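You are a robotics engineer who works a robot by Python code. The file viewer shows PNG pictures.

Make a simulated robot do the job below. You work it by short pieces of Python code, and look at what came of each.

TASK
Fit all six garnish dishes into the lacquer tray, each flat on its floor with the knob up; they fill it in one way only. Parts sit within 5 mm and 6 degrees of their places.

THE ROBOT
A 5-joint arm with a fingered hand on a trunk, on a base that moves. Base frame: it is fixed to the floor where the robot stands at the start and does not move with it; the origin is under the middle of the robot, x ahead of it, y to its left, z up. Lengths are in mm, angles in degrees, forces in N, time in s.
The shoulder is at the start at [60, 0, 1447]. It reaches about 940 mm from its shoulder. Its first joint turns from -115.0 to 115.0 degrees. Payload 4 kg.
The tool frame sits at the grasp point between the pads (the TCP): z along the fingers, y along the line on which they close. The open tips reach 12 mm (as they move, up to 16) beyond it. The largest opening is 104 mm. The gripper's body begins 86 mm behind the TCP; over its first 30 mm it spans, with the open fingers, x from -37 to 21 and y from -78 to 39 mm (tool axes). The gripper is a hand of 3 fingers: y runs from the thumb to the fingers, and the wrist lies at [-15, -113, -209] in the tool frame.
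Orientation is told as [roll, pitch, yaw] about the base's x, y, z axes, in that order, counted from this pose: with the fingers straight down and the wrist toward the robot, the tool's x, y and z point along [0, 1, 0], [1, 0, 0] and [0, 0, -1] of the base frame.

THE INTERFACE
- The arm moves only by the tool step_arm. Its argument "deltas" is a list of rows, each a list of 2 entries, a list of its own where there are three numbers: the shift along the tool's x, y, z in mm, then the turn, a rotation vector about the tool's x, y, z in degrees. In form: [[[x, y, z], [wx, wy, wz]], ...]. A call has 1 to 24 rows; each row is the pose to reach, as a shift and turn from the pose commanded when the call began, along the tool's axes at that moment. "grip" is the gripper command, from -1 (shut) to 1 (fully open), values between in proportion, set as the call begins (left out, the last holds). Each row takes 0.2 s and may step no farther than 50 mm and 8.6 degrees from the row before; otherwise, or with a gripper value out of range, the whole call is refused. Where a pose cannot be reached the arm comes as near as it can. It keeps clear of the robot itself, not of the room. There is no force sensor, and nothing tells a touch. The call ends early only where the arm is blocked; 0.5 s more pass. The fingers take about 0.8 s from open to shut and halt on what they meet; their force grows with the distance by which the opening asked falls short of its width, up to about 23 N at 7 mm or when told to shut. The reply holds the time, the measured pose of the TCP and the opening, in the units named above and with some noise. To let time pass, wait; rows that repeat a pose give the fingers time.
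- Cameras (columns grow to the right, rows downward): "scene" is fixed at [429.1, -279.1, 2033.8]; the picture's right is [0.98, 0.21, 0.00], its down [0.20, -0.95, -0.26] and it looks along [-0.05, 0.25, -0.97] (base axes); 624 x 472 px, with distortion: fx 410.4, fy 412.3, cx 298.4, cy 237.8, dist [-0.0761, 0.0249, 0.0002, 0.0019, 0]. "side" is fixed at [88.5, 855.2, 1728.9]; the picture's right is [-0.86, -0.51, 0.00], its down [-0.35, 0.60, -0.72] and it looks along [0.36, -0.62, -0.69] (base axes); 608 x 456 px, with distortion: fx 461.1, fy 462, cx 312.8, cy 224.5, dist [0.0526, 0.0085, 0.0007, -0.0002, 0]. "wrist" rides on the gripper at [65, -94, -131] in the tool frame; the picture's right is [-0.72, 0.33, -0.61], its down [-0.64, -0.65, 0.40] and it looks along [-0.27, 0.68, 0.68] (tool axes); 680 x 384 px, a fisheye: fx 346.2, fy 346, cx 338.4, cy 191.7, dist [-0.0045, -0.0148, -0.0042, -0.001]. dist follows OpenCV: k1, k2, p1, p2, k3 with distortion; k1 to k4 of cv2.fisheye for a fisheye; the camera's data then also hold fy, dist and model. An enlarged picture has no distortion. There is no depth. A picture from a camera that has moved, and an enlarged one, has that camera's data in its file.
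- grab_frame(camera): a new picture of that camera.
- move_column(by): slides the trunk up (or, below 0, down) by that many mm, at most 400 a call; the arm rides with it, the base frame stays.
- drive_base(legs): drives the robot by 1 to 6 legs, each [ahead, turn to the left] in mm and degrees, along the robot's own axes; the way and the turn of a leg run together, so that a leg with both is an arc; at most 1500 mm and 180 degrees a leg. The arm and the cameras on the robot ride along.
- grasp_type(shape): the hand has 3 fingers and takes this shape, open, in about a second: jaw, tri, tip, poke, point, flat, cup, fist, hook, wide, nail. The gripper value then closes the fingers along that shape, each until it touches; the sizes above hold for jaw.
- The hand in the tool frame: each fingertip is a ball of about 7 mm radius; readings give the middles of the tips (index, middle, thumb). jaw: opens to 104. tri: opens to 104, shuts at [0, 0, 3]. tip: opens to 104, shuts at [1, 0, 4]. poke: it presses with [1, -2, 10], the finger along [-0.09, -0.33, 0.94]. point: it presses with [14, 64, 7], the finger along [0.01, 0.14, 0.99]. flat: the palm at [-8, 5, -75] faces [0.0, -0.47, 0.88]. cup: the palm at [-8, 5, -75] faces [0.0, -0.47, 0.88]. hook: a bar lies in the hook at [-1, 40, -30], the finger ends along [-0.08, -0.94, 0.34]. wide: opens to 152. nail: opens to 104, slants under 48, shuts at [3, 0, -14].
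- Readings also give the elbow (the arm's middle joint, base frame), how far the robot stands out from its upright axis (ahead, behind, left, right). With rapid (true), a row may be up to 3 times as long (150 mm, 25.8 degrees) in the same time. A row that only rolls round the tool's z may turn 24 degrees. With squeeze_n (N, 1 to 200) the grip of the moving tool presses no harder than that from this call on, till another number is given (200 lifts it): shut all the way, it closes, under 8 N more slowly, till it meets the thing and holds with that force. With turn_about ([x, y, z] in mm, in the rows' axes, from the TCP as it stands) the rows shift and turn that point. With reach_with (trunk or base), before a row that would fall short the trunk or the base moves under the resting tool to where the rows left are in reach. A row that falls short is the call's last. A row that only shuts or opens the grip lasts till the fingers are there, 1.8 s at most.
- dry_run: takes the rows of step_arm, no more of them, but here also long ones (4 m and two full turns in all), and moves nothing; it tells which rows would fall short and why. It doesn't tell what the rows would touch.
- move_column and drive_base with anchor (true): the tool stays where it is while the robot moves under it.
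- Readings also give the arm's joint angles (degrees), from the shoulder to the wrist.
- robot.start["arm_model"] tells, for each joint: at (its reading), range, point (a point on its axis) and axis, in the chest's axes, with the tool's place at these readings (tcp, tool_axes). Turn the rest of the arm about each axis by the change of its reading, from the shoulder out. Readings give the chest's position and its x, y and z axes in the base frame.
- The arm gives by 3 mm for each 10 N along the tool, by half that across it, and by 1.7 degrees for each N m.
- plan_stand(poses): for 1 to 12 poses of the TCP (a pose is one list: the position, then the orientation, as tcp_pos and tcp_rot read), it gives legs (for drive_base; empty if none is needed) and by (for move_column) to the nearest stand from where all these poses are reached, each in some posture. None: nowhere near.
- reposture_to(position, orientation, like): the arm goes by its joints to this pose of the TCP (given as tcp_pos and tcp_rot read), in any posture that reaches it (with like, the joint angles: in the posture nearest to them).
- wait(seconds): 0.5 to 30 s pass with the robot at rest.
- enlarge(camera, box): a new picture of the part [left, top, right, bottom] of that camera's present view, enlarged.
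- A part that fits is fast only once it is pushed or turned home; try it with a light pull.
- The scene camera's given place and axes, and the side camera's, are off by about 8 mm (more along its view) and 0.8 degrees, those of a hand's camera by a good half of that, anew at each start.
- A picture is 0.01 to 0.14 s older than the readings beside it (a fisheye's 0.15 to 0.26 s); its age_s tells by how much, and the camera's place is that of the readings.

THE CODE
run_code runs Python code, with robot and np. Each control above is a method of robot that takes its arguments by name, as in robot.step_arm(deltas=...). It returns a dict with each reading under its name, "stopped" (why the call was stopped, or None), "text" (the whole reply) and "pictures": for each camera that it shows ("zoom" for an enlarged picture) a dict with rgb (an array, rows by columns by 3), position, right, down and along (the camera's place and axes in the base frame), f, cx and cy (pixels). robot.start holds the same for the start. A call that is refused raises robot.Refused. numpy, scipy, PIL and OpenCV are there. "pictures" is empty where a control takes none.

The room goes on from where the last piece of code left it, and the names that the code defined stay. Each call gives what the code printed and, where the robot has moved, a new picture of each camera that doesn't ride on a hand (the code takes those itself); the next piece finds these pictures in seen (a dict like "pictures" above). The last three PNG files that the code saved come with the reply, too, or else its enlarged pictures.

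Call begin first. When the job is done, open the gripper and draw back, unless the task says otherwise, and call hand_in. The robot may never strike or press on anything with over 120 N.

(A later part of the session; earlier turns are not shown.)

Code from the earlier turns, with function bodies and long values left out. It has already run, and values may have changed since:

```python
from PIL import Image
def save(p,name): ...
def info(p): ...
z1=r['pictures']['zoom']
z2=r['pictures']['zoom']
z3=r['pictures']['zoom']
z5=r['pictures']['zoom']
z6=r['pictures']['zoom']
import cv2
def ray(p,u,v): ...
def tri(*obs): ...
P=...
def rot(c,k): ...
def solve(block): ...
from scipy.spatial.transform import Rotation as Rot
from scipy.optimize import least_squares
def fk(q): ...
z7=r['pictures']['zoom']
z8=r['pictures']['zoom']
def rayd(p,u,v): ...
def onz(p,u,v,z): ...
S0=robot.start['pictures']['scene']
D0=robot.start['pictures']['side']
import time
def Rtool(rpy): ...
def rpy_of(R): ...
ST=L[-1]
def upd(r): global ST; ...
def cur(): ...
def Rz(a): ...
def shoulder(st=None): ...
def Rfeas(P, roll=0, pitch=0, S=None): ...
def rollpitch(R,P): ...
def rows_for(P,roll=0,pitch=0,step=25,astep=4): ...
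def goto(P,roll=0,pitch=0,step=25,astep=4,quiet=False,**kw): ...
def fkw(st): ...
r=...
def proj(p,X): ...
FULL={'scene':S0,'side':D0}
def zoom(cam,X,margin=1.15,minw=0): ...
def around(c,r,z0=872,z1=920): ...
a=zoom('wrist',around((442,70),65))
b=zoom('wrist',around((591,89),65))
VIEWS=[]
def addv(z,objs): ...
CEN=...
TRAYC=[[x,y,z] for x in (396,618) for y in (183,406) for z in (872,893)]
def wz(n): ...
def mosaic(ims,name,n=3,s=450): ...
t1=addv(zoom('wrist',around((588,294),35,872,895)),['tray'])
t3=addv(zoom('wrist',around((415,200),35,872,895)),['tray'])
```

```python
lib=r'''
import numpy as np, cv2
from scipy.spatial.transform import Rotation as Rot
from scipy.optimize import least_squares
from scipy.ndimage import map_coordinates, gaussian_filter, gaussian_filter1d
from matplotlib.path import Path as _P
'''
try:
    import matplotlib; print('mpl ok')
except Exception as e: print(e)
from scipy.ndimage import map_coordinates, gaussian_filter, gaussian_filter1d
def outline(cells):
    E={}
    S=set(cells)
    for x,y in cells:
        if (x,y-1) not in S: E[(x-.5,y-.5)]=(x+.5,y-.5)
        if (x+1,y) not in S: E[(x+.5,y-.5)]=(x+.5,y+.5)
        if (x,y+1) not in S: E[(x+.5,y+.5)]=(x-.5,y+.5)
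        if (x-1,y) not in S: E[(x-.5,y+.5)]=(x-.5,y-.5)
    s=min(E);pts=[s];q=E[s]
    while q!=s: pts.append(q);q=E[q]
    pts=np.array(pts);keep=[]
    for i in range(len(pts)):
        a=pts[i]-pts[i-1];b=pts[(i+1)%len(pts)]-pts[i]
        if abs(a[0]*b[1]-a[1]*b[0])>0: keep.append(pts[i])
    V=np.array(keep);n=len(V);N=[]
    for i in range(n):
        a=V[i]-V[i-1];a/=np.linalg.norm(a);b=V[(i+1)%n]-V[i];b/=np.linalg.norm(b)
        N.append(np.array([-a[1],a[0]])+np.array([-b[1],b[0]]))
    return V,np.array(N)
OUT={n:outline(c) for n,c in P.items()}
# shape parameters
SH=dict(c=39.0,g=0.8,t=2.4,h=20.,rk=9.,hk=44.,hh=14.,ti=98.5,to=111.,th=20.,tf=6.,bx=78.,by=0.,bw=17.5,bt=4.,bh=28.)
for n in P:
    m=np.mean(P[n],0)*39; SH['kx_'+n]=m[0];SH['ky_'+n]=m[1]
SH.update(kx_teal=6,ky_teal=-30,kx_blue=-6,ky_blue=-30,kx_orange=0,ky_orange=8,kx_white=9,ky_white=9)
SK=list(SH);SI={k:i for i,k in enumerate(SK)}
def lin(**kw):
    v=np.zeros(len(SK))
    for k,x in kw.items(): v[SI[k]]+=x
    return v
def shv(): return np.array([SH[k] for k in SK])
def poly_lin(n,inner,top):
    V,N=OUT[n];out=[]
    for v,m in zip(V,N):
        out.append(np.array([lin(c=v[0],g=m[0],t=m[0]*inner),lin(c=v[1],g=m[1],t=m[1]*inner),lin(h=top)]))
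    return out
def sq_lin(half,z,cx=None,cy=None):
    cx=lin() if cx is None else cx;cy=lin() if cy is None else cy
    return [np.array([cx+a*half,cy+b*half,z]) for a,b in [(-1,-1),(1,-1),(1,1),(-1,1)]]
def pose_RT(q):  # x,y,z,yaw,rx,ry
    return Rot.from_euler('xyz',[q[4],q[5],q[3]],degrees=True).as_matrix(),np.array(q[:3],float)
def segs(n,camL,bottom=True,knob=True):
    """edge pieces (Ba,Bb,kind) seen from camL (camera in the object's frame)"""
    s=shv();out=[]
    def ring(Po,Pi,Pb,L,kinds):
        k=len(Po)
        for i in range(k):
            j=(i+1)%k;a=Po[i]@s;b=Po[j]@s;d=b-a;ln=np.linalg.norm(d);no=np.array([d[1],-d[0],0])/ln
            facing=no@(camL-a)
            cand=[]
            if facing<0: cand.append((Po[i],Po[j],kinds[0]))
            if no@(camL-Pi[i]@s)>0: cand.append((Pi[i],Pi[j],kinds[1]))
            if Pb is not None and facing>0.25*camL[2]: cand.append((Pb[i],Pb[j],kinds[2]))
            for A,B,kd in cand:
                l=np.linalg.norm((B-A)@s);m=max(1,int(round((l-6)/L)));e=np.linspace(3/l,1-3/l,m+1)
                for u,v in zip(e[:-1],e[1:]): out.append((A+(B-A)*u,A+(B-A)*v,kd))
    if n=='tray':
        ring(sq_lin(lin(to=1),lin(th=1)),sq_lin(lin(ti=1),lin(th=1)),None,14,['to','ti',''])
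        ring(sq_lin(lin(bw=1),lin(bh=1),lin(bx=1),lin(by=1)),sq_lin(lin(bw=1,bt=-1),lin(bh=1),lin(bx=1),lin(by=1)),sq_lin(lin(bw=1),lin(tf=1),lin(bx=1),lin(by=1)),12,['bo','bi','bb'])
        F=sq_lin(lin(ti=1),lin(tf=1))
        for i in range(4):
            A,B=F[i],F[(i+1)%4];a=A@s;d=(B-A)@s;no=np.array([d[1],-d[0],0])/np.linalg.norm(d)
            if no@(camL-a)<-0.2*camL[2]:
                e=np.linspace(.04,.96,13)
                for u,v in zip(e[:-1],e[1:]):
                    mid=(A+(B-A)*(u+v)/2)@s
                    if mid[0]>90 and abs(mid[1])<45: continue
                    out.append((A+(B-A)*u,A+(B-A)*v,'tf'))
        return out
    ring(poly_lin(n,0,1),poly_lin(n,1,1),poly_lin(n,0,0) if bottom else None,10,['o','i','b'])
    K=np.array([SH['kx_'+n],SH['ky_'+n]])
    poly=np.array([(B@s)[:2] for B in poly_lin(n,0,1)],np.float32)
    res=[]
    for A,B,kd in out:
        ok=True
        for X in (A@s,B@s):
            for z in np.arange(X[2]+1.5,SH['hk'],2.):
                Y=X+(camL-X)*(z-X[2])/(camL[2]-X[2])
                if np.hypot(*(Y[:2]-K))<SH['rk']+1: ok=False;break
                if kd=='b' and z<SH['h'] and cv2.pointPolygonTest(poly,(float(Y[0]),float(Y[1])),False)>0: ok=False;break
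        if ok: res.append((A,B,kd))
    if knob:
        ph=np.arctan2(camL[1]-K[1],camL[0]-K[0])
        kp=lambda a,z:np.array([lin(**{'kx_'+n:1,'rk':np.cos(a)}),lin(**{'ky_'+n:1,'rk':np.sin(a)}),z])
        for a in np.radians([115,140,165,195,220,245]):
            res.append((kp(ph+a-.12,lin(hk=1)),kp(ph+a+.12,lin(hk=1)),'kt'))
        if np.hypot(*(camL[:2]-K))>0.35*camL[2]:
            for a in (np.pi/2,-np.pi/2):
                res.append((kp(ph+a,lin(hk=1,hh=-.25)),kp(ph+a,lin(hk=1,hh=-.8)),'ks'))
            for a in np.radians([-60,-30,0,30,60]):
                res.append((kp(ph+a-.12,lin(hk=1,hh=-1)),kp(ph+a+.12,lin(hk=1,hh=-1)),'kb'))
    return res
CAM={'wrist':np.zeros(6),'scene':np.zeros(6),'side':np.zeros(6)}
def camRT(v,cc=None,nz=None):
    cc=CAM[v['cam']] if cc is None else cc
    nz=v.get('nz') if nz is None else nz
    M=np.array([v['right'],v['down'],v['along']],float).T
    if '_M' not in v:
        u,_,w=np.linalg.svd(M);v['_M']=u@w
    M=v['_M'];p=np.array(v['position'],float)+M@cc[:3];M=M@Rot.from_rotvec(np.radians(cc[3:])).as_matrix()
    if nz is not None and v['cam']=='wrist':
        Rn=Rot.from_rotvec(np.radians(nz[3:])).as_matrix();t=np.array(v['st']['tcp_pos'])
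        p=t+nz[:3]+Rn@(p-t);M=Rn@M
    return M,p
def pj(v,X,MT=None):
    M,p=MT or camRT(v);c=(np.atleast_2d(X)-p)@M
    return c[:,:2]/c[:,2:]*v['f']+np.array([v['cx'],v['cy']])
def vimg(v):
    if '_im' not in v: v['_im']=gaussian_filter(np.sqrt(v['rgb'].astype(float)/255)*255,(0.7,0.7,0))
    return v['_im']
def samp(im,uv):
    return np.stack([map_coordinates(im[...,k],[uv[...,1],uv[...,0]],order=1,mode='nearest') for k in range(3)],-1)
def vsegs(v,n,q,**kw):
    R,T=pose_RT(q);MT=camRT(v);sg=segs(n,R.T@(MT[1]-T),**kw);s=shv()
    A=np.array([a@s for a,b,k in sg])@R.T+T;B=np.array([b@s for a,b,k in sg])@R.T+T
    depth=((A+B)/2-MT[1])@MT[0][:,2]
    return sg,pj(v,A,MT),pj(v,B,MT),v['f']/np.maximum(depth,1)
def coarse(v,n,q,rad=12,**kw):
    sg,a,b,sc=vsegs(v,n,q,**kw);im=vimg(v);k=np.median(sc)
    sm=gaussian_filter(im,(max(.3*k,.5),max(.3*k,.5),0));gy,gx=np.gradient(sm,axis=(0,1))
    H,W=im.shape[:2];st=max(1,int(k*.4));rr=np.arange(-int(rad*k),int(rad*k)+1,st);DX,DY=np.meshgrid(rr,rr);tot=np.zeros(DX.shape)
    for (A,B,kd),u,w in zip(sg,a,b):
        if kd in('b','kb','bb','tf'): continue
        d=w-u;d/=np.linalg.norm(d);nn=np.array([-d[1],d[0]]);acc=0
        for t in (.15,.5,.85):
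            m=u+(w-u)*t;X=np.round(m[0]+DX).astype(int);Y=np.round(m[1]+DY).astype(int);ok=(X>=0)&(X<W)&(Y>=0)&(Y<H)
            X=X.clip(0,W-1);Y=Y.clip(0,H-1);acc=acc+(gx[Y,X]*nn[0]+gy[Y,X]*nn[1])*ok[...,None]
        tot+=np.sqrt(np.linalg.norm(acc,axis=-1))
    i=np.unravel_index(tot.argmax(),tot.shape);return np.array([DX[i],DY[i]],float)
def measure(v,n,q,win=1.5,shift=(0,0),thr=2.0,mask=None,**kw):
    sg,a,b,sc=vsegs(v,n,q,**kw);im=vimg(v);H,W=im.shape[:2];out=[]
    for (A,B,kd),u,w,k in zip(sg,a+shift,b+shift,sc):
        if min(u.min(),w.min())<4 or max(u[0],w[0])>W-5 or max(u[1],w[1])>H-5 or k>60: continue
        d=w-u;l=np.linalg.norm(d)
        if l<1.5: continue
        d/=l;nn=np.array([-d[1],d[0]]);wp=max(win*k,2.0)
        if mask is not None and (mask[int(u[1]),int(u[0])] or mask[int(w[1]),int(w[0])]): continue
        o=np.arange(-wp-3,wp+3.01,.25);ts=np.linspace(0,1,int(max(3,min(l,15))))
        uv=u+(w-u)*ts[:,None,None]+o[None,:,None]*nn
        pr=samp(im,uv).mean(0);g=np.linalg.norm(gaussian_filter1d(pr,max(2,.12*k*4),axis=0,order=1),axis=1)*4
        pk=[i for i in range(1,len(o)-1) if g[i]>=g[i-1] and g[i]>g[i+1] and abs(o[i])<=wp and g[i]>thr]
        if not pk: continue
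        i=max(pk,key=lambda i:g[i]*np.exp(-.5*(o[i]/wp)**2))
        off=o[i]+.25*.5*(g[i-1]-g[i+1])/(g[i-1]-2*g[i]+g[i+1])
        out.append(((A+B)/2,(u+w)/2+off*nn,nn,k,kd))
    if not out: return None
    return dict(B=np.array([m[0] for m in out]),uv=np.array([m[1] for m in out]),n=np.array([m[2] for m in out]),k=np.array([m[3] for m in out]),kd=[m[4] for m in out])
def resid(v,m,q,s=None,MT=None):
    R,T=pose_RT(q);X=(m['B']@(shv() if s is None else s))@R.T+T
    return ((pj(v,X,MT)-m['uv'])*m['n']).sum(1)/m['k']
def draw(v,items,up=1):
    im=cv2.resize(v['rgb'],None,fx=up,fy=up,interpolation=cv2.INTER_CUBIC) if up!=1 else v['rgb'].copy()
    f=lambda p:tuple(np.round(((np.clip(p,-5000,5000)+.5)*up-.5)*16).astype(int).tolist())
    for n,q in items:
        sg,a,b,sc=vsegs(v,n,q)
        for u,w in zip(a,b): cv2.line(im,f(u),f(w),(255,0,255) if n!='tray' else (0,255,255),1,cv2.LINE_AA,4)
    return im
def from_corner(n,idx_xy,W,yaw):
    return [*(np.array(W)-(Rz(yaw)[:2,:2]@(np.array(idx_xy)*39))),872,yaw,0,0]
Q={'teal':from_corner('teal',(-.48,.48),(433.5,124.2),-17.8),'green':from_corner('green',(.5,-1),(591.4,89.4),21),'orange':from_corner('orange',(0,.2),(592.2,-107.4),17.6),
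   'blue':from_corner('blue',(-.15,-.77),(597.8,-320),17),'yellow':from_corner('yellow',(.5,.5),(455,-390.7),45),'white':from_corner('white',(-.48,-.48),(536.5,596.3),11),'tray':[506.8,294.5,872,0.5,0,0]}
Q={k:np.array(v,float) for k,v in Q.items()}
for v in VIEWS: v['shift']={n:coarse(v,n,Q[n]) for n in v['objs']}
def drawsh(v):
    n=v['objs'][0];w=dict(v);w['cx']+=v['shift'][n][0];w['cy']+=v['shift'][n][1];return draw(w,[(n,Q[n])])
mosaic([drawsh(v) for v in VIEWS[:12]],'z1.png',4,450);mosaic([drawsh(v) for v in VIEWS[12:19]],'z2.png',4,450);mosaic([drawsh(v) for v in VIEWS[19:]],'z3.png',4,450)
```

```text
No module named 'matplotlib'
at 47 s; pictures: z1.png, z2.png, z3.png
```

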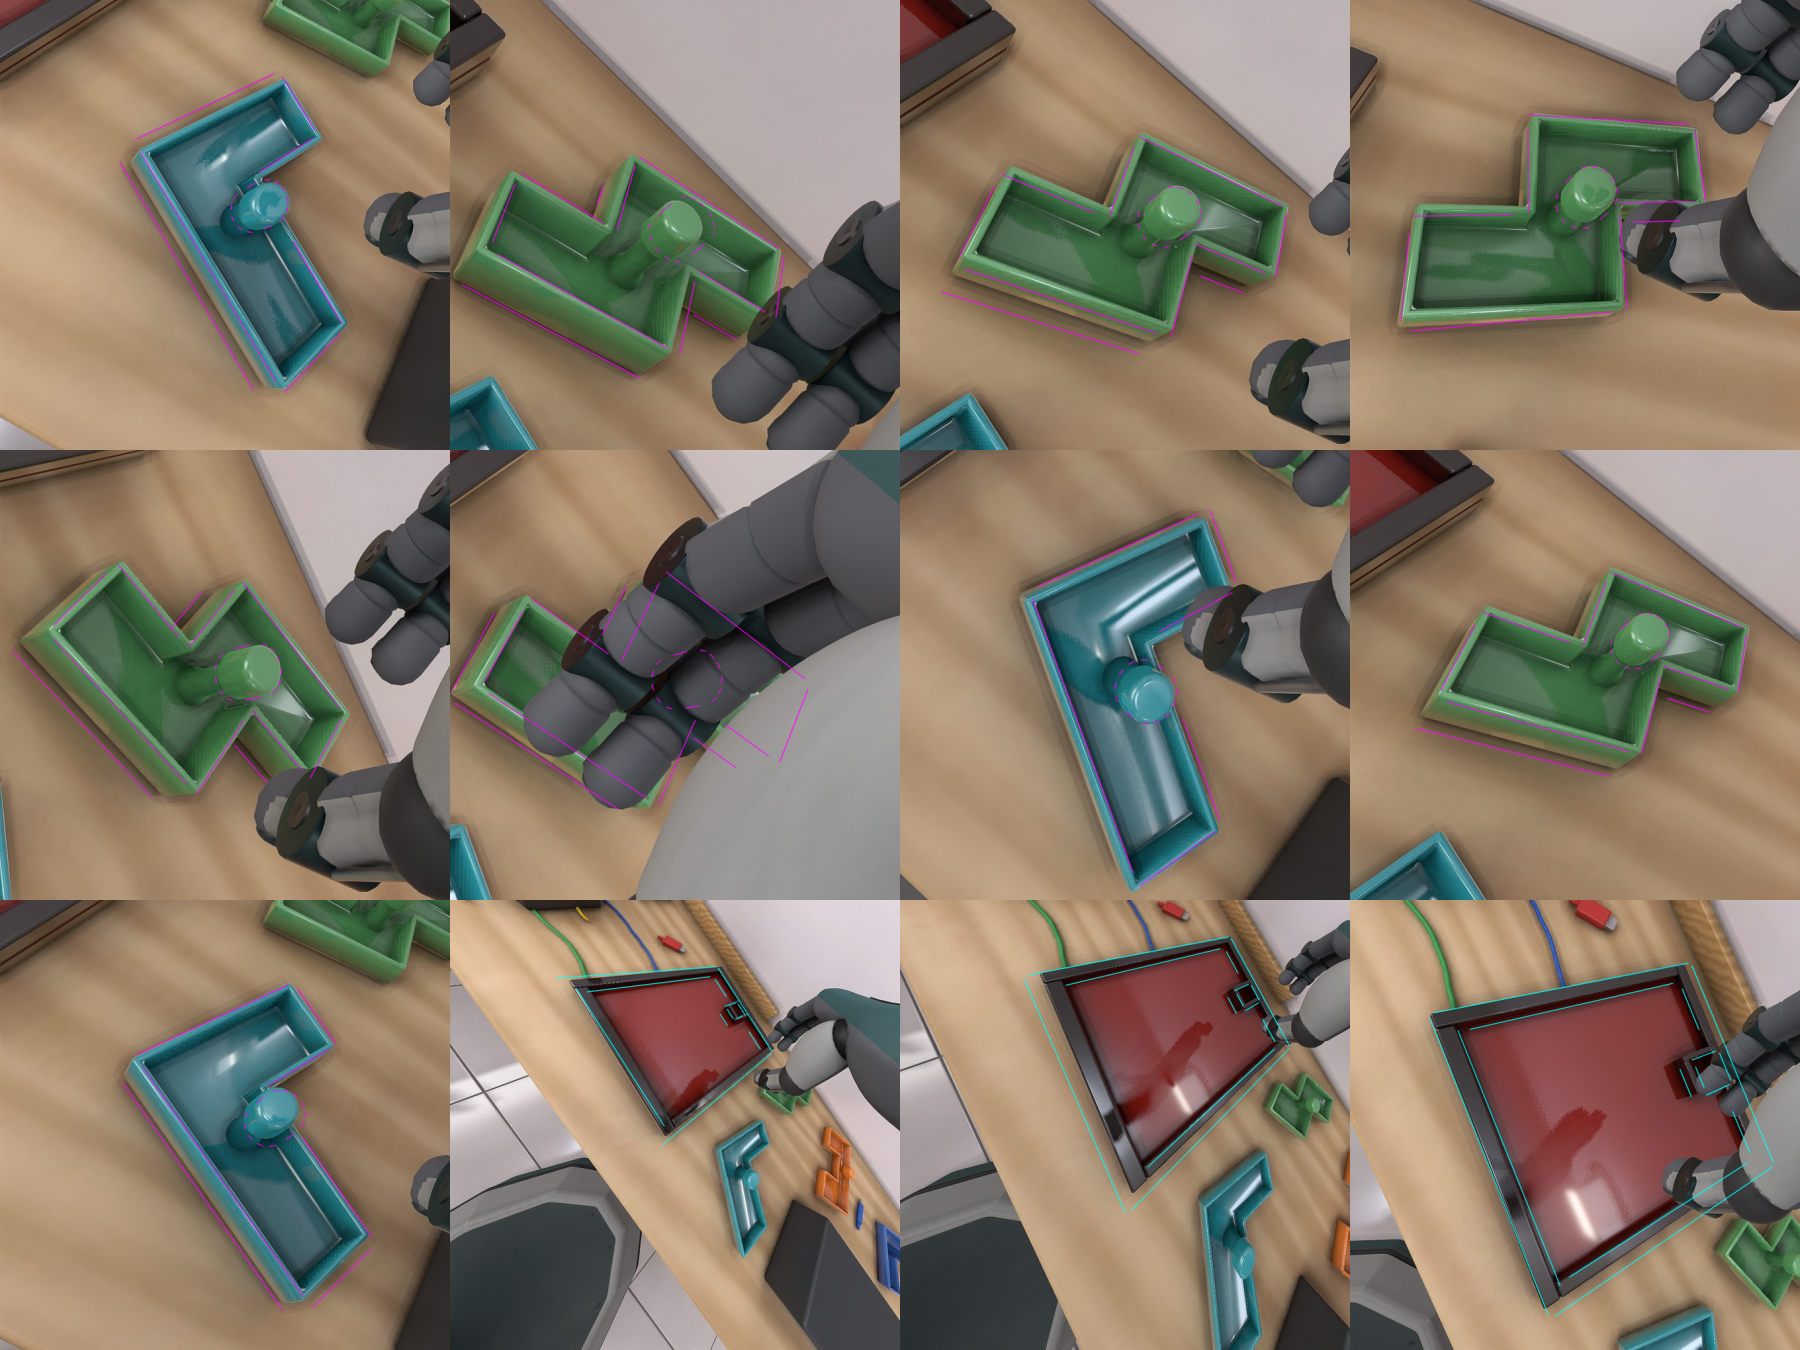

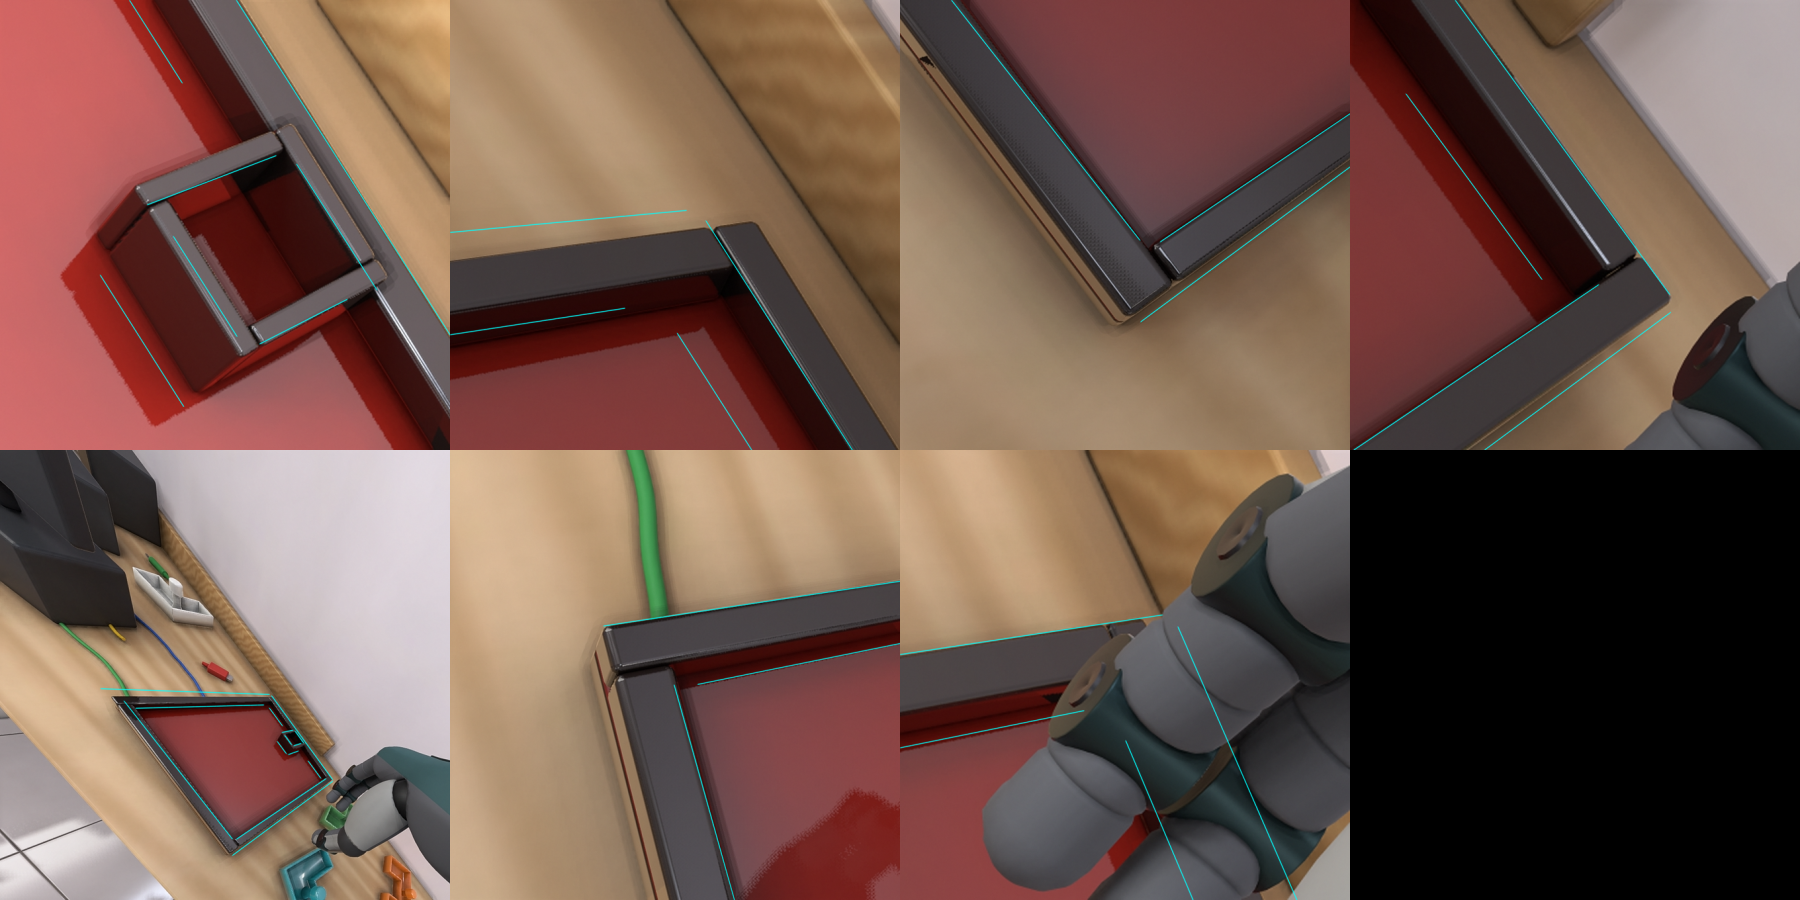

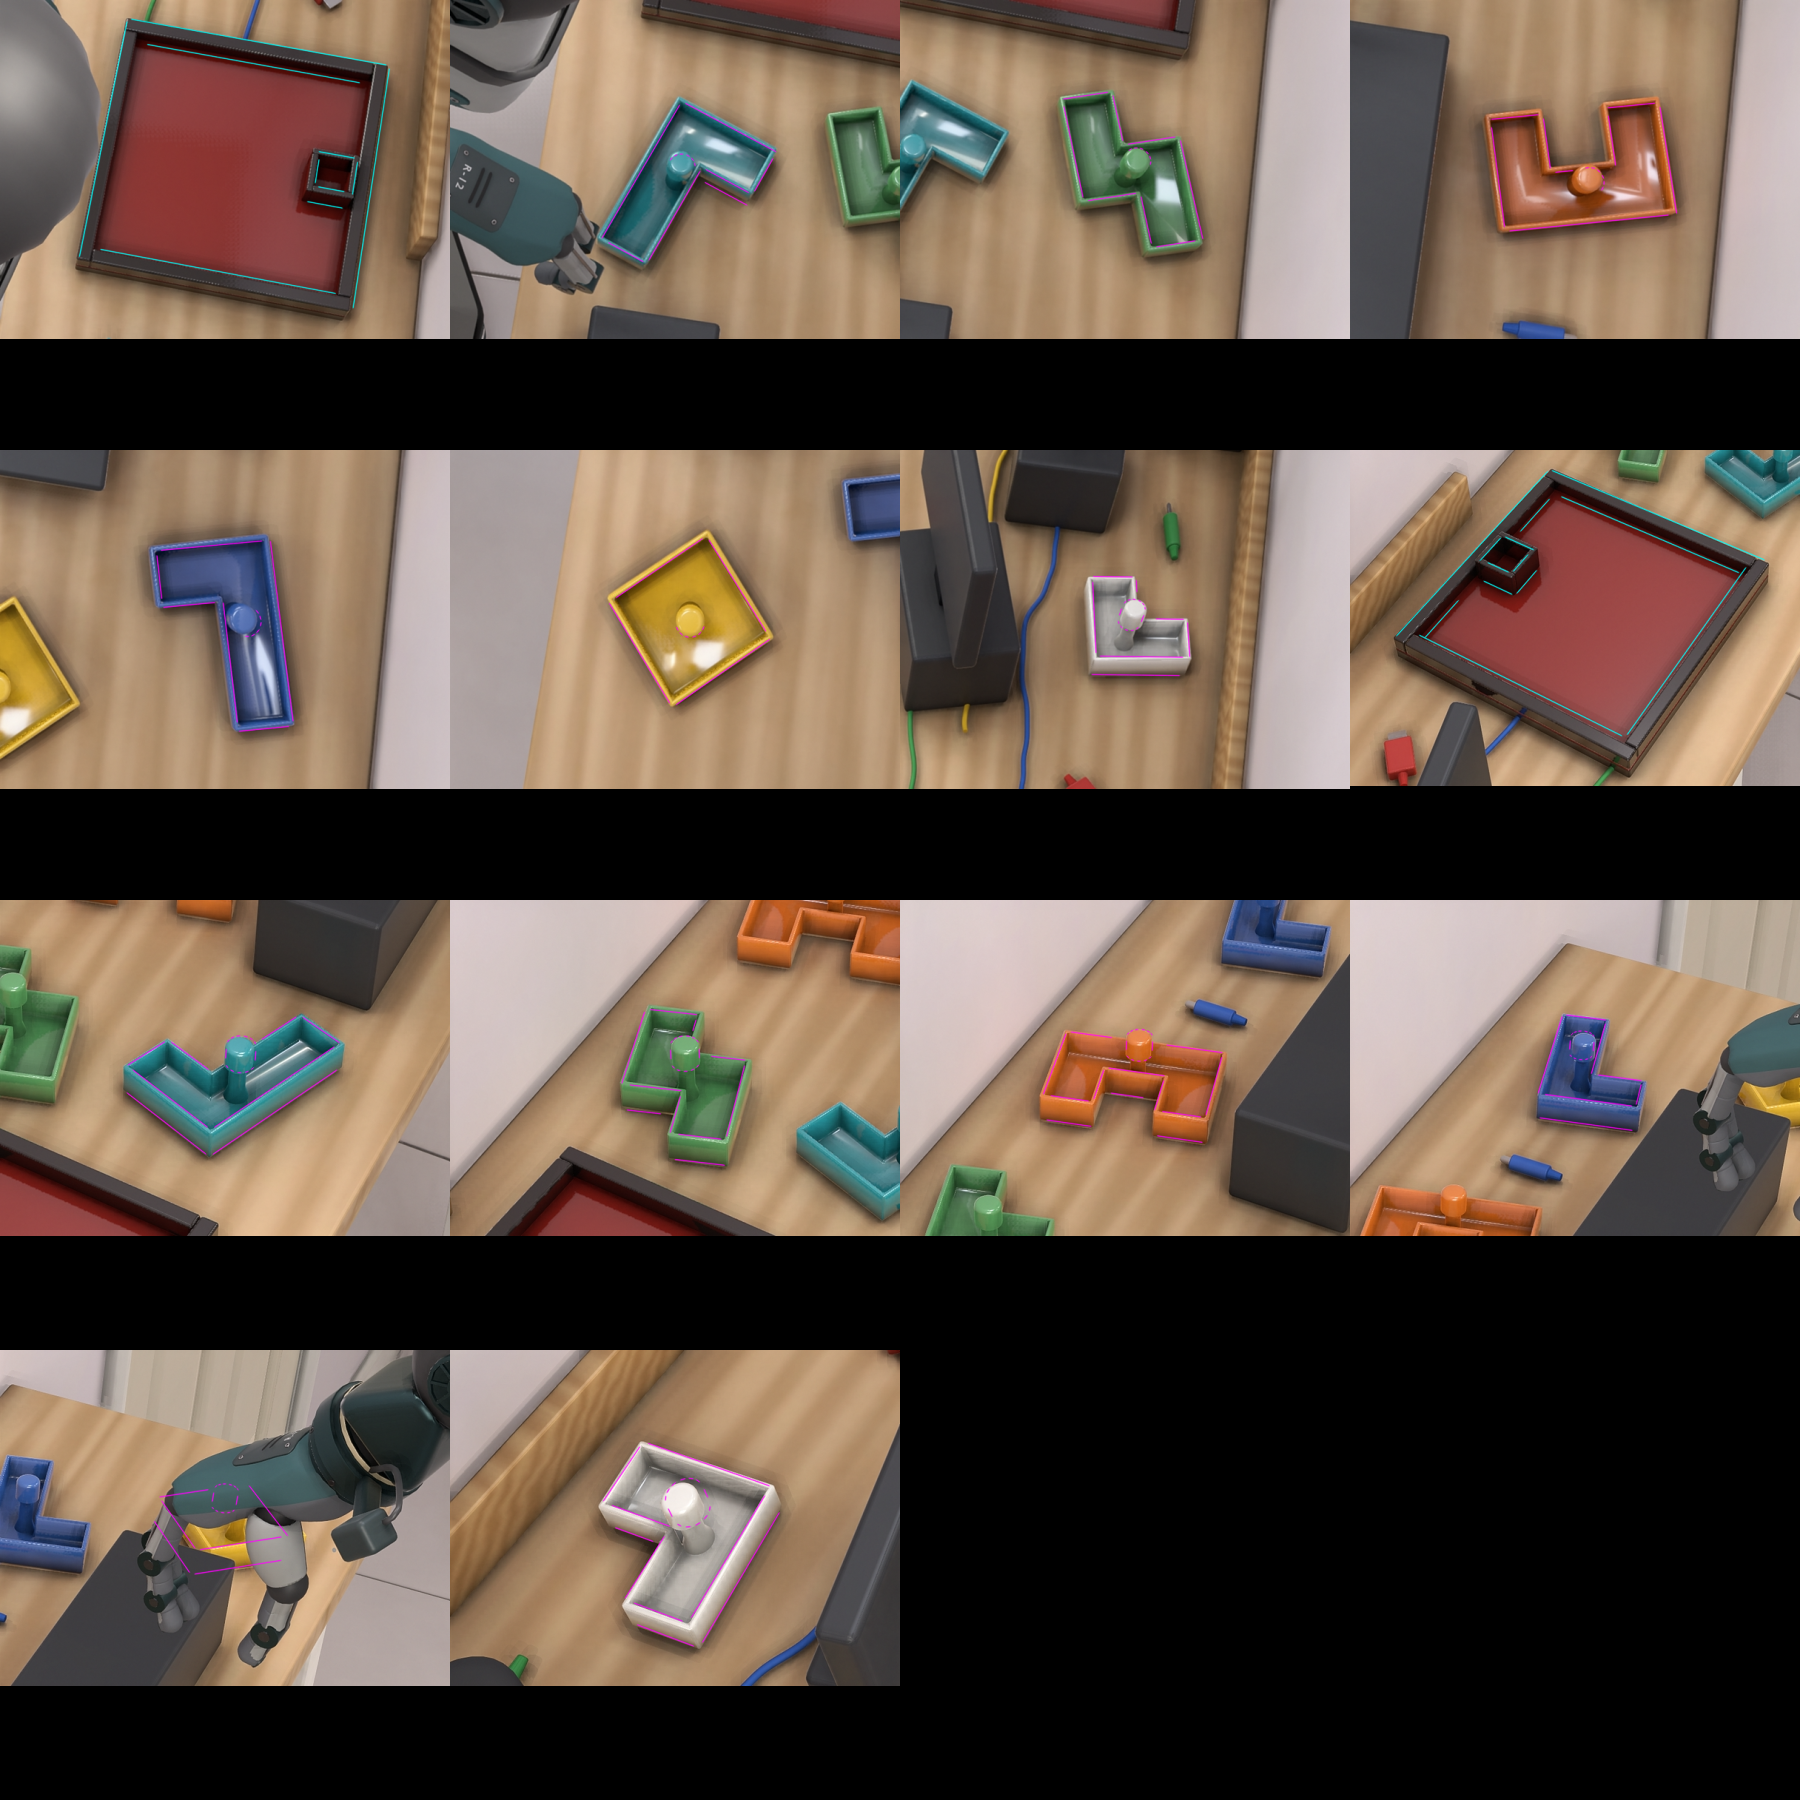

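```python
for z_,c_ in [(z1,'scene'),(z2,'scene'),(z3,'scene'),(z7,'scene'),(z5,'side'),(z6,'side'),(z8,'side')]: z_['cam']=c_
def vtx(n,xy,top=1,inner=0):
    V,N=OUT[n];i=np.argmin(np.linalg.norm(V-np.array(xy),axis=1));return poly_lin(n,inner,top)[i]
def tv(a,b,half='to',z='th'): return np.array([lin(**{half:a}),lin(**{half:b}),lin(**{z:1})])
def bv(a,b,z='bh'): return np.array([lin(bx=1,bw=a),lin(by=1,bw=b),lin(**{z:1})])
def kv(n): return np.array([lin(**{'kx_'+n:1}),lin(**{'ky_'+n:1}),lin(hk=1)])
PT=[]
def addp(v,n,lst):
    B=[];uv=[];nn=[]
    for b,p in lst:
        B+= [b,b];uv+=[p,p];nn+=[(1,0),(0,1)]
    B=np.array(B);R,T=pose_RT(Q[n]);M,p=camRT(v);dep=(((B@shv())@R.T+T)-p)@M[:,2]
    PT.append((v,n,dict(B=B,uv=np.array(uv,float),n=np.array(nn,float),k=v['f']/dep,kd=['p']*len(B))))
T_=lambda *a,**k:vtx('teal',*a,**k);G_=lambda *a,**k:vtx('green',*a,**k);O_=lambda *a,**k:vtx('orange',*a,**k);W_=lambda *a,**k:vtx('white',*a,**k)
addp(VIEWS[0],'teal',[(T_((-.5,.5)),(214,226)),(T_((1.5,.5)),(431,120)),(T_((1.5,-.5)),(486,209)),(T_((.5,-2.5)),(524,489)),(T_((-.5,-2.5)),(430,587)),(T_((-.5,.5),0),(197,246)),(kv('teal'),(409,305))])
addp(VIEWS[1],'green',[(G_((-.5,.5)),(41,378)),(G_((.5,.5)),(94,259)),(G_((1.5,-.5)),(274,234)),(G_((1.5,-2.5)),(500,376)),(G_((-.5,-1.5)),(333,533)),(G_((-.5,.5),0),(5,417)),(G_((-.5,-1.5),0),(287,565)),(kv('green'),(351,334))])
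addp(VIEWS[10],'tray',[(tv(-1,1),(212,111)),(tv(1,1),(500,55)),(tv(-1,-1),(352,443))])
addp(VIEWS[9],'tray',[(tv(-1,1),(181,121)),(tv(1,1),(411,101)),(tv(1,-1),(488,222)),(tv(-1,-1),(326,357))])
addp(t3,'tray',[(tv(-1,-1),(345,477)),(tv(-1,-1,'ti'),(381,374))])
addp(t1,'tray',[(bv(-1,1),(205,282)),(bv(1,1),(441,186)),(bv(1,-1),(586,417)),(bv(-1,-1),(365,539)),(bv(-1,1,'tf'),(147,352)),(bv(-1,-1,'tf'),(299,594))])
addp(z1,'tray',[(tv(-1,1),(201,82)),(tv(1,1),(454,127)),(tv(1,-1),(418,366)),(tv(-1,-1),(152,319))])
addp(z5,'tray',[(tv(-1,1),(297,409)),(tv(1,1),(57,290)),(tv(1,-1),(215,119)),(tv(-1,-1),(433,213))])
addp(z2,'teal',[(T_((-.5,.5)),(221,46)),(T_((1.5,.5)),(303,91)),(T_((-.5,-2.5)),(151,169)),(kv('teal'),(221,103))])
addp(z5,'teal',[(T_((-.5,.5)),(428,153)),(T_((1.5,.5)),(370,108)),(T_((-.5,-2.5)),(518,91)),(kv('teal'),(448,94))])
addp(z2,'green',[(G_((-.5,.5)),(346,61)),(G_((1.5,-2.5)),(468,187)),(kv('green'),(411,116))])
addp(z5,'green',[(kv('green'),(294,49))])
addp(z2,'orange',[(O_((-1.5,1.5)),(285,308)),(O_((1.5,1.5)),(434,293)),(O_((1.5,-.5)),(450,391)),(O_((-1.5,-.5)),(298,408)),(kv('orange'),(373,362))])
addp(z6,'orange',[(O_((-1.5,1.5)),(264,292)),(O_((1.5,1.5)),(110,270)),(O_((1.5,-.5)),(133,212)),(O_((-1.5,-.5)),(279,232)),(kv('orange'),(199,217))])
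addp(z7,'white',[(W_((-.5,-.5)),(315,374)),(W_((1.5,-.5)),(426,373)),(W_((-.5,1.5)),(313,283)),(W_((1.5,.5)),(425,329)),(kv('white'),(366,316))])
addp(z8,'white',[(W_((-.5,-.5)),(306,229)),(W_((1.5,-.5)),(212,198)),(W_((-.5,1.5)),(246,334)),(W_((1.5,.5)),(181,245)),(kv('white'),(239,238))])
addp(z3,'blue',[(vtx('blue',(.5,.5)),(427,165)),(vtx('blue',(-1.5,.5)),(326,175)),(vtx('blue',(.5,-2.5)),(449,328)),(kv('blue'),(405,236))])
addp(z6,'blue',[(kv('blue'),(316,81))])
addp(z3,'yellow',[(vtx('yellow',(1.5,1.5)),(211,218)),(vtx('yellow',(-.5,-.5)),(180,369)),(vtx('yellow',(-.5,1.5)),(124,276)),(vtx('yellow',(1.5,-.5)),(266,310)),(kv('yellow'),(195,294))])
addp(z6,'yellow',[(kv('yellow'),(509,88))])
SH0=dict(SH); ZT=872.
def BA(MS,sig=0.35,names=None,verbose=True):
    global ZT
    names=names or list(Q)
    groups={}
    for v,n,m in MS:
        if v['cam']=='wrist': groups.setdefault(tuple(v['st']['tcp_pos']),[]).append(v)
    gk=list(groups);ns=len(SK);no=len(names)
    x0=np.r_[shv(),ZT,np.concatenate([Q[n][[0,1,3]] for n in names]),CAM['wrist'],CAM['scene'],CAM['side'],np.concatenate([next((v['nz'] for v in groups[g] if 'nz' in v),np.zeros(6)) for g in gk])]
    s0=np.array([SH0[k] for k in SK]);i0=ns+1+3*no;i1=i0+18
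    def un(x):
        return x[:ns],{n:np.array([x[ns+1+3*i],x[ns+2+3*i],x[ns],x[ns+3+3*i],0,0]) for i,n in enumerate(names)},dict(wrist=x[i0:i0+6],scene=x[i0+6:i0+12],side=x[i0+12:i1]),{g:x[i1+6*i:i1+6*i+6] for i,g in enumerate(gk)}
    def f(x):
        s,q,c,nz=un(x);r=[]
        for v,n,m in MS:
            e=resid(v,m,q[n],s,camRT(v,c[v['cam']],nz[tuple(v['st']['tcp_pos'])] if v['cam']=='wrist' else None))/sig
            r.append(np.sign(e)*np.sqrt(np.log1p(e*e)))
        r+=[(s-s0)/10,c['wrist']/[3,3,3,.4,.4,.4],c['scene']/[6,6,12,.6,.6,.6],c['side']/[6,6,12,.6,.6,.6]]+[z/[.8,.8,.8,.15,.15,.15] for z in nz.values()]
        return np.concatenate(r)
    from scipy.sparse import lil_matrix
    res=least_squares(f,x0,max_nfev=25,method='trf',x_scale='jac')
    s,q,c,nz=un(res.x);SH.update(zip(SK,s));Q.update(q);CAM.update(c);ZT=res.x[ns]
    for g in gk:
        for v in VIEWS+groups[g]:
            if v['cam']=='wrist' and tuple(v['st']['tcp_pos'])==g: v['nz']=nz[g]
    if verbose:
        print({k:round(float(v),2) for k,v in SH.items()});print({k:v.round(2).tolist() for k,v in CAM.items()});print({k:v[:4].round(2).tolist() for k,v in Q.items()})
        print('med',np.median(np.abs(np.concatenate([resid(v,m,Q[n]) for v,n,m in MS]))))
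    return res
t0=time.time();BA(PT,sig=1.0);print(time.time()-t0)
mosaic([draw(v,[(v['objs'][0],Q[v['objs'][0]])]) for v in VIEWS[:19]],'z1.png',5,380)
```

```text
{'c': 40.54, 'g': 1.55, 't': 2.4, 'h': 20.8, 'rk': 9.0, 'hk': 44.99, 'hh': 14.0, 'ti': 103.79, 'to': 112.82, 'th': 23.36, 'tf': 7.26, 'bx': 84.39, 'by': -5.03, 'bw': 19.44, 'bt': 4.0, 'bh': 30.07, 'kx_teal': 6.82, 'ky_teal': -30.02, 'kx_blue': -7.85, 'ky_blue': -29.13, 'kx_green': 19.44, 'ky_green': -41.4, 'kx_orange': -0.2, 'ky_orange': 7.88, 'kx_white': 11.19, 'ky_white': 10.91, 'kx_yellow': 21.05, 'ky_yellow': 21.79}
{'wrist': [-0.21, -2.09, -0.02, 0.13, 0.16, 0.18], 'scene': [0.91, -0.3, 0.74, -0.3, -0.13, 0.52], 'side': [-4.59, 3.02, 3.07, -0.62, -0.34, 0.09]}
{'teal': [450.13, 102.8, 846.51, -17.49], 'green': [566.85, 124.16, 846.51, 20.05], 'orange': [602.79, -116.34, 846.51, 17.41], 'blue': [604.91, -296.28, 846.51, 17.07], 'yellow': [459.76, -428.26, 846.51, 43.86], 'white': [561.97, 627.39, 846.51, 11.71], 'tray': [514.37, 298.88, 846.51, -0.08]}
med 0.28068489115211503
6.005300521850586
at 47 s; pictures: z1.png
```

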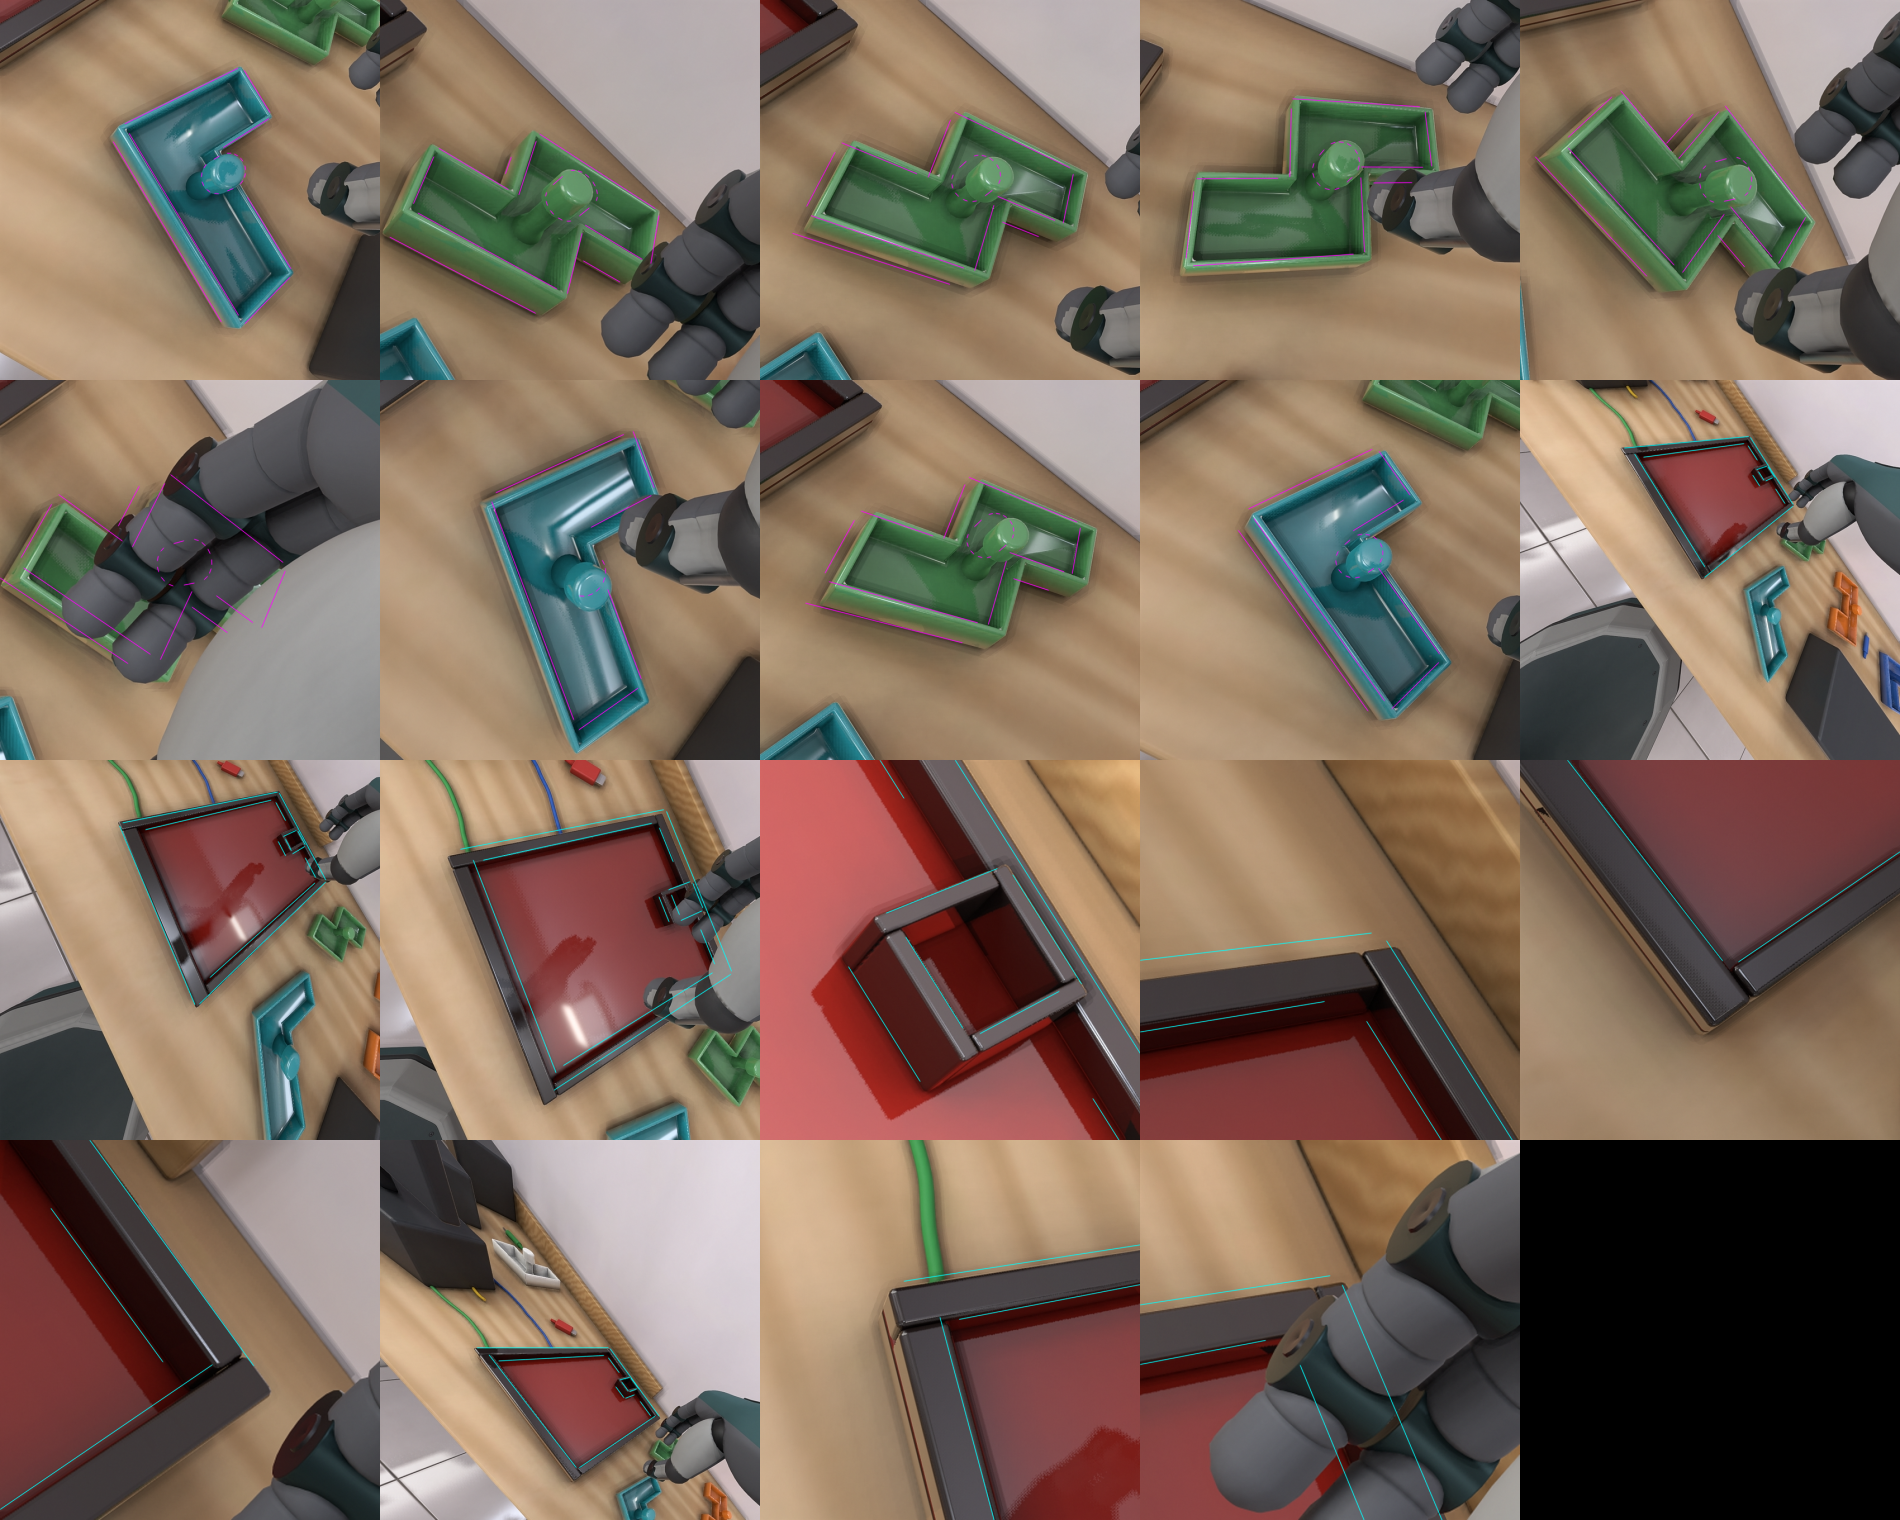

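```python
import inspect
def BA(MS,sig=0.35,names=None,verbose=True,robust=True,iters=12):
    global ZT
    names=names or list(Q)
    key=lambda v:tuple(v['st']['tcp_pos']) if v['cam']=='wrist' else None
    groups={}
    for v,n,m in MS:
        if v['cam']=='wrist': groups.setdefault(key(v),[]).append(v)
    gk=list(groups);ns=len(SK);no=len(names)
    x=np.r_[shv(),ZT,np.concatenate([Q[n][[0,1,3]] for n in names]),CAM['wrist'],CAM['scene'],CAM['side'],np.concatenate([next((v['nz'] for v in groups[g] if 'nz' in v),np.zeros(6)) for g in gk])]
    i0=ns+1+3*no;i1=i0+18;ci={'wrist':i0,'scene':i0+6,'side':i0+12}
    pm=np.zeros(len(x));pm[:ns]=[SH0[k] for k in SK];pm[ns:i0]=x[ns:i0]
    ps=np.r_[np.full(ns,10.),np.full(1+3*no,100.),[3,3,3,.4,.4,.4],[6,6,12,.6,.6,.6]*2,[.8,.8,.8,.15,.15,.15]*len(gk)]
    for it in range(iters):
        H=np.diag(1/ps**2);b=-(x-pm)/ps**2
        for v,n,m in MS:
            j=names.index(n);idx=list(range(ns+1))+list(range(ns+1+3*j,ns+4+3*j))+list(range(ci[v['cam']],ci[v['cam']]+6))
            if v['cam']=='wrist': g=gk.index(key(v));idx+=list(range(i1+6*g,i1+6*g+6))
            y=x[idx];MT0=camRT(v,y[ns+4:ns+10],y[ns+10:] if len(y)>ns+10 else None)
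            def f(y,MT=None): return resid(v,m,[y[ns+1],y[ns+2],y[ns],y[ns+3],0,0],y[:ns],MT or camRT(v,y[ns+4:ns+10],y[ns+10:] if len(y)>ns+10 else None))
            r0=f(y,MT0);J=np.zeros((len(r0),len(y)));used=np.abs(m['B']).sum((0,1))>0
            for k in range(len(y)):
                if k<ns and not used[k]: continue
                y2=y.copy();y2[k]+=1e-3;J[:,k]=(f(y2,MT0 if k<ns+4 else None)-r0)/1e-3
            sg=m.get('sig',sig);w=1/sg**2/((1+(r0/sg)**2) if robust else np.ones(len(r0)))*m.get('w',1)
            H[np.ix_(idx,idx)]+=J.T@(J*w[:,None]);b[idx]-=J.T@(w*r0)
        dx=np.linalg.solve(H,b);x=x+dx
        if np.abs(dx).max()<.02: break
    SH.update(zip(SK,x[:ns]));ZT=x[ns]
    for i,n in enumerate(names): Q[n]=np.array([x[ns+1+3*i],x[ns+2+3*i],ZT,x[ns+3+3*i],0,0])
    for c in ci: CAM[c]=x[ci[c]:ci[c]+6].copy()
    for i,g in enumerate(gk):
        for v in VIEWS+groups[g]:
            if key(v)==g: v['nz']=x[i1+6*i:i1+6*i+6].copy()
    if verbose:
        sd=np.sqrt(np.diag(np.linalg.inv(H)))
        print({k:round(float(v),2) for k,v in SH.items()});print({k:v.round(2).tolist() for k,v in CAM.items()});print({k:v[:4].round(2).tolist() for k,v in Q.items()})
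        print('med',np.median(np.abs(np.concatenate([resid(v,m,Q[n]) for v,n,m in MS]))),'sd ZT',sd[ns].round(2),'c',sd[0].round(2),'nz rms',np.sqrt((x[i1:].reshape(-1,6)**2).mean(0)).round(2))
for v,n,m in PT: m['sig']=1.0
BA(PT,robust=False)
for v,n,m in PT: print(v['cam'],n,resid(v,m,Q[n]).round(1))
DV=[v for i,v in enumerate(VIEWS) if v['objs'][0]!='tray' and i not in (5,31)]
MS=[]
for v in DV:
    n=v['objs'][0];sh=coarse(v,n,Q[n],rad=8);m=measure(v,n,Q[n],win=1.5,shift=sh);MS.append((v,n,m))
BA(PT+MS,sig=.6)
```

```text
{'c': 40.7, 'g': 1.53, 't': 2.4, 'h': 20.85, 'rk': 9.0, 'hk': 44.79, 'hh': 14.0, 'ti': 103.04, 'to': 113.41, 'th': 21.93, 'tf': 7.15, 'bx': 84.07, 'by': -5.46, 'bw': 19.44, 'bt': 4.0, 'bh': 29.93, 'kx_teal': 6.78, 'ky_teal': -30.13, 'kx_blue': -7.77, 'ky_blue': -29.3, 'kx_green': 19.57, 'ky_green': -40.95, 'kx_orange': -0.12, 'ky_orange': 8.09, 'kx_white': 11.63, 'ky_white': 11.11, 'kx_yellow': 21.25, 'ky_yellow': 21.77}
{'wrist': [-0.46, -2.64, 0.3, 0.11, 0.22, 0.18], 'scene': [1.84, -1.5, -4.68, -0.38, -0.17, 0.58], 'side': [-7.39, 5.56, 1.19, -0.48, -0.25, 0.15]}
{'teal': [451.06, 102.76, 846.57, -17.67], 'green': [568.03, 123.72, 846.57, 19.86], 'orange': [603.84, -117.72, 846.57, 17.42], 'blue': [605.84, -298.36, 846.57, 17.03], 'yellow': [459.95, -430.83, 846.57, 43.84], 'white': [562.9, 628.58, 846.57, 11.36], 'tray': [515.14, 299.54, 846.57, 0.04]}
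med 0.29621875928299013 sd ZT 3.96 c 0.43 nz rms [0.61 0.6  0.66 0.04 0.06 0.1 ]
wrist teal [-0.5 -0.1  0.4 -0.8  0.4 -0.5  0.3  0.1 -0.2  0.3 -0.2 -0.6 -0.1  0.1]
wrist green [ 0.1 -0.3 -0.  -0.2  0.6 -0.1  0.2  0.7 -0.   0.5 -0.   0.1  0.2  0.2
  1.2  0.5]
wrist tray [ 0.   0.9 -1.8  1.  -0.3 -0.9]
wrist tray [-0.7  0.5 -1.3 -1.1  1.6  2.2  0.2 -1.2]
wrist tray [ 0.8 -1.6 -0.9 -0.3]
wrist tray [ 0.  -0.  -0.1  0.1  0.   0.1  0.2 -0.  -0.1 -0.1 -0.1 -0.1]
scene tray [-1.5  0.5 -0.1  0.4 -0.1  1.   0.3 -1. ]
side tray [-2.   1.3 -0.2 -1.  -0.5 -1.4  0.9 -1.1]
scene teal [-1.5  0.8  0.1 -0.2 -0.4 -0.4 -0.2 -0.4]
side teal [ 0.1 -0.2 -1.3 -0.7  0.6 -0.2 -0.2 -0.7]
scene green [-0.1 -0.1  0.4 -1.2  0.2 -0.9]
side green [0.2 0.6]
scene orange [ 0.   0.7 -0.5  0.1 -0.5  0.6  0.4  0.   0.7  0.1]
side orange [-1.2  1.   0.3  1.3 -0.1 -0.2  0.2 -0.3  0.6  0.5]
scene white [ 3.2 -0.3  0.   0.2  0.5 -0.5 -1.8  0.1 -0.   0.7]
side white [ 0.7  1.3  0.1  0.1  0.4 -0.1  0.7 -0.5 -0.2  0.5]
scene blue [-0.2 -0.1  0.3  0.1 -0.1  0.   0.5 -0.2]
side blue [ 0.5 -0.1]
scene yellow [-0.2  0.1 -0.5  0.2  0.2 -0.1  0.4 -0.2  0.3  0. ]
side yellow [0.3 0.1]
{'c': 40.27, 'g': 0.89, 't': 2.72, 'h': 20.59, 'rk': 8.94, 'hk': 43.61, 'hh': 14.5, 'ti': 103.26, 'to': 113.03, 'th': 21.8, 'tf': 7.04, 'bx': 83.16, 'by': -3.95, 'bw': 19.32, 'bt': 4.0, 'bh': 29.65, 'kx_teal': 7.32, 'ky_teal': -30.22, 'kx_blue': -7.75, 'ky_blue': -30.04, 'kx_green': 20.08, 'ky_green': -40.31, 'kx_orange': -0.18, 'ky_orange': 7.59, 'kx_white': 11.22, 'ky_white': 11.12, 'kx_yellow': 20.53, 'ky_yellow': 20.42}
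{'wrist': [3.45, -0.88, -5.4, 0.16, 0.06, 0.63], 'scene': [1.5, 1.76, -12.99, -0.3, -0.36, 0.76], 'side': [-8.13, -3.39, -0.59, -0.6, 0.05, 0.08]}
{'teal': [447.51, 97.99, 853.98, -18.2], 'green': [565.23, 118.39, 853.98, 19.12], 'orange': [599.94, -121.75, 853.98, 17.28], 'blue': [601.55, -303.7, 853.98, 17.02], 'yellow': [455.25, -435.37, 853.98, 43.62], 'white': [561.21, 623.91, 853.98, 11.48], 'tray': [512.23, 295.73, 853.98, -0.35]}
med 0.12920887007893597 sd ZT 2.04 c 0.18 nz rms [0.7  1.69 0.94 0.09 0.09 0.13]
at 47 s; pictures: none, as the robot has not moved
```

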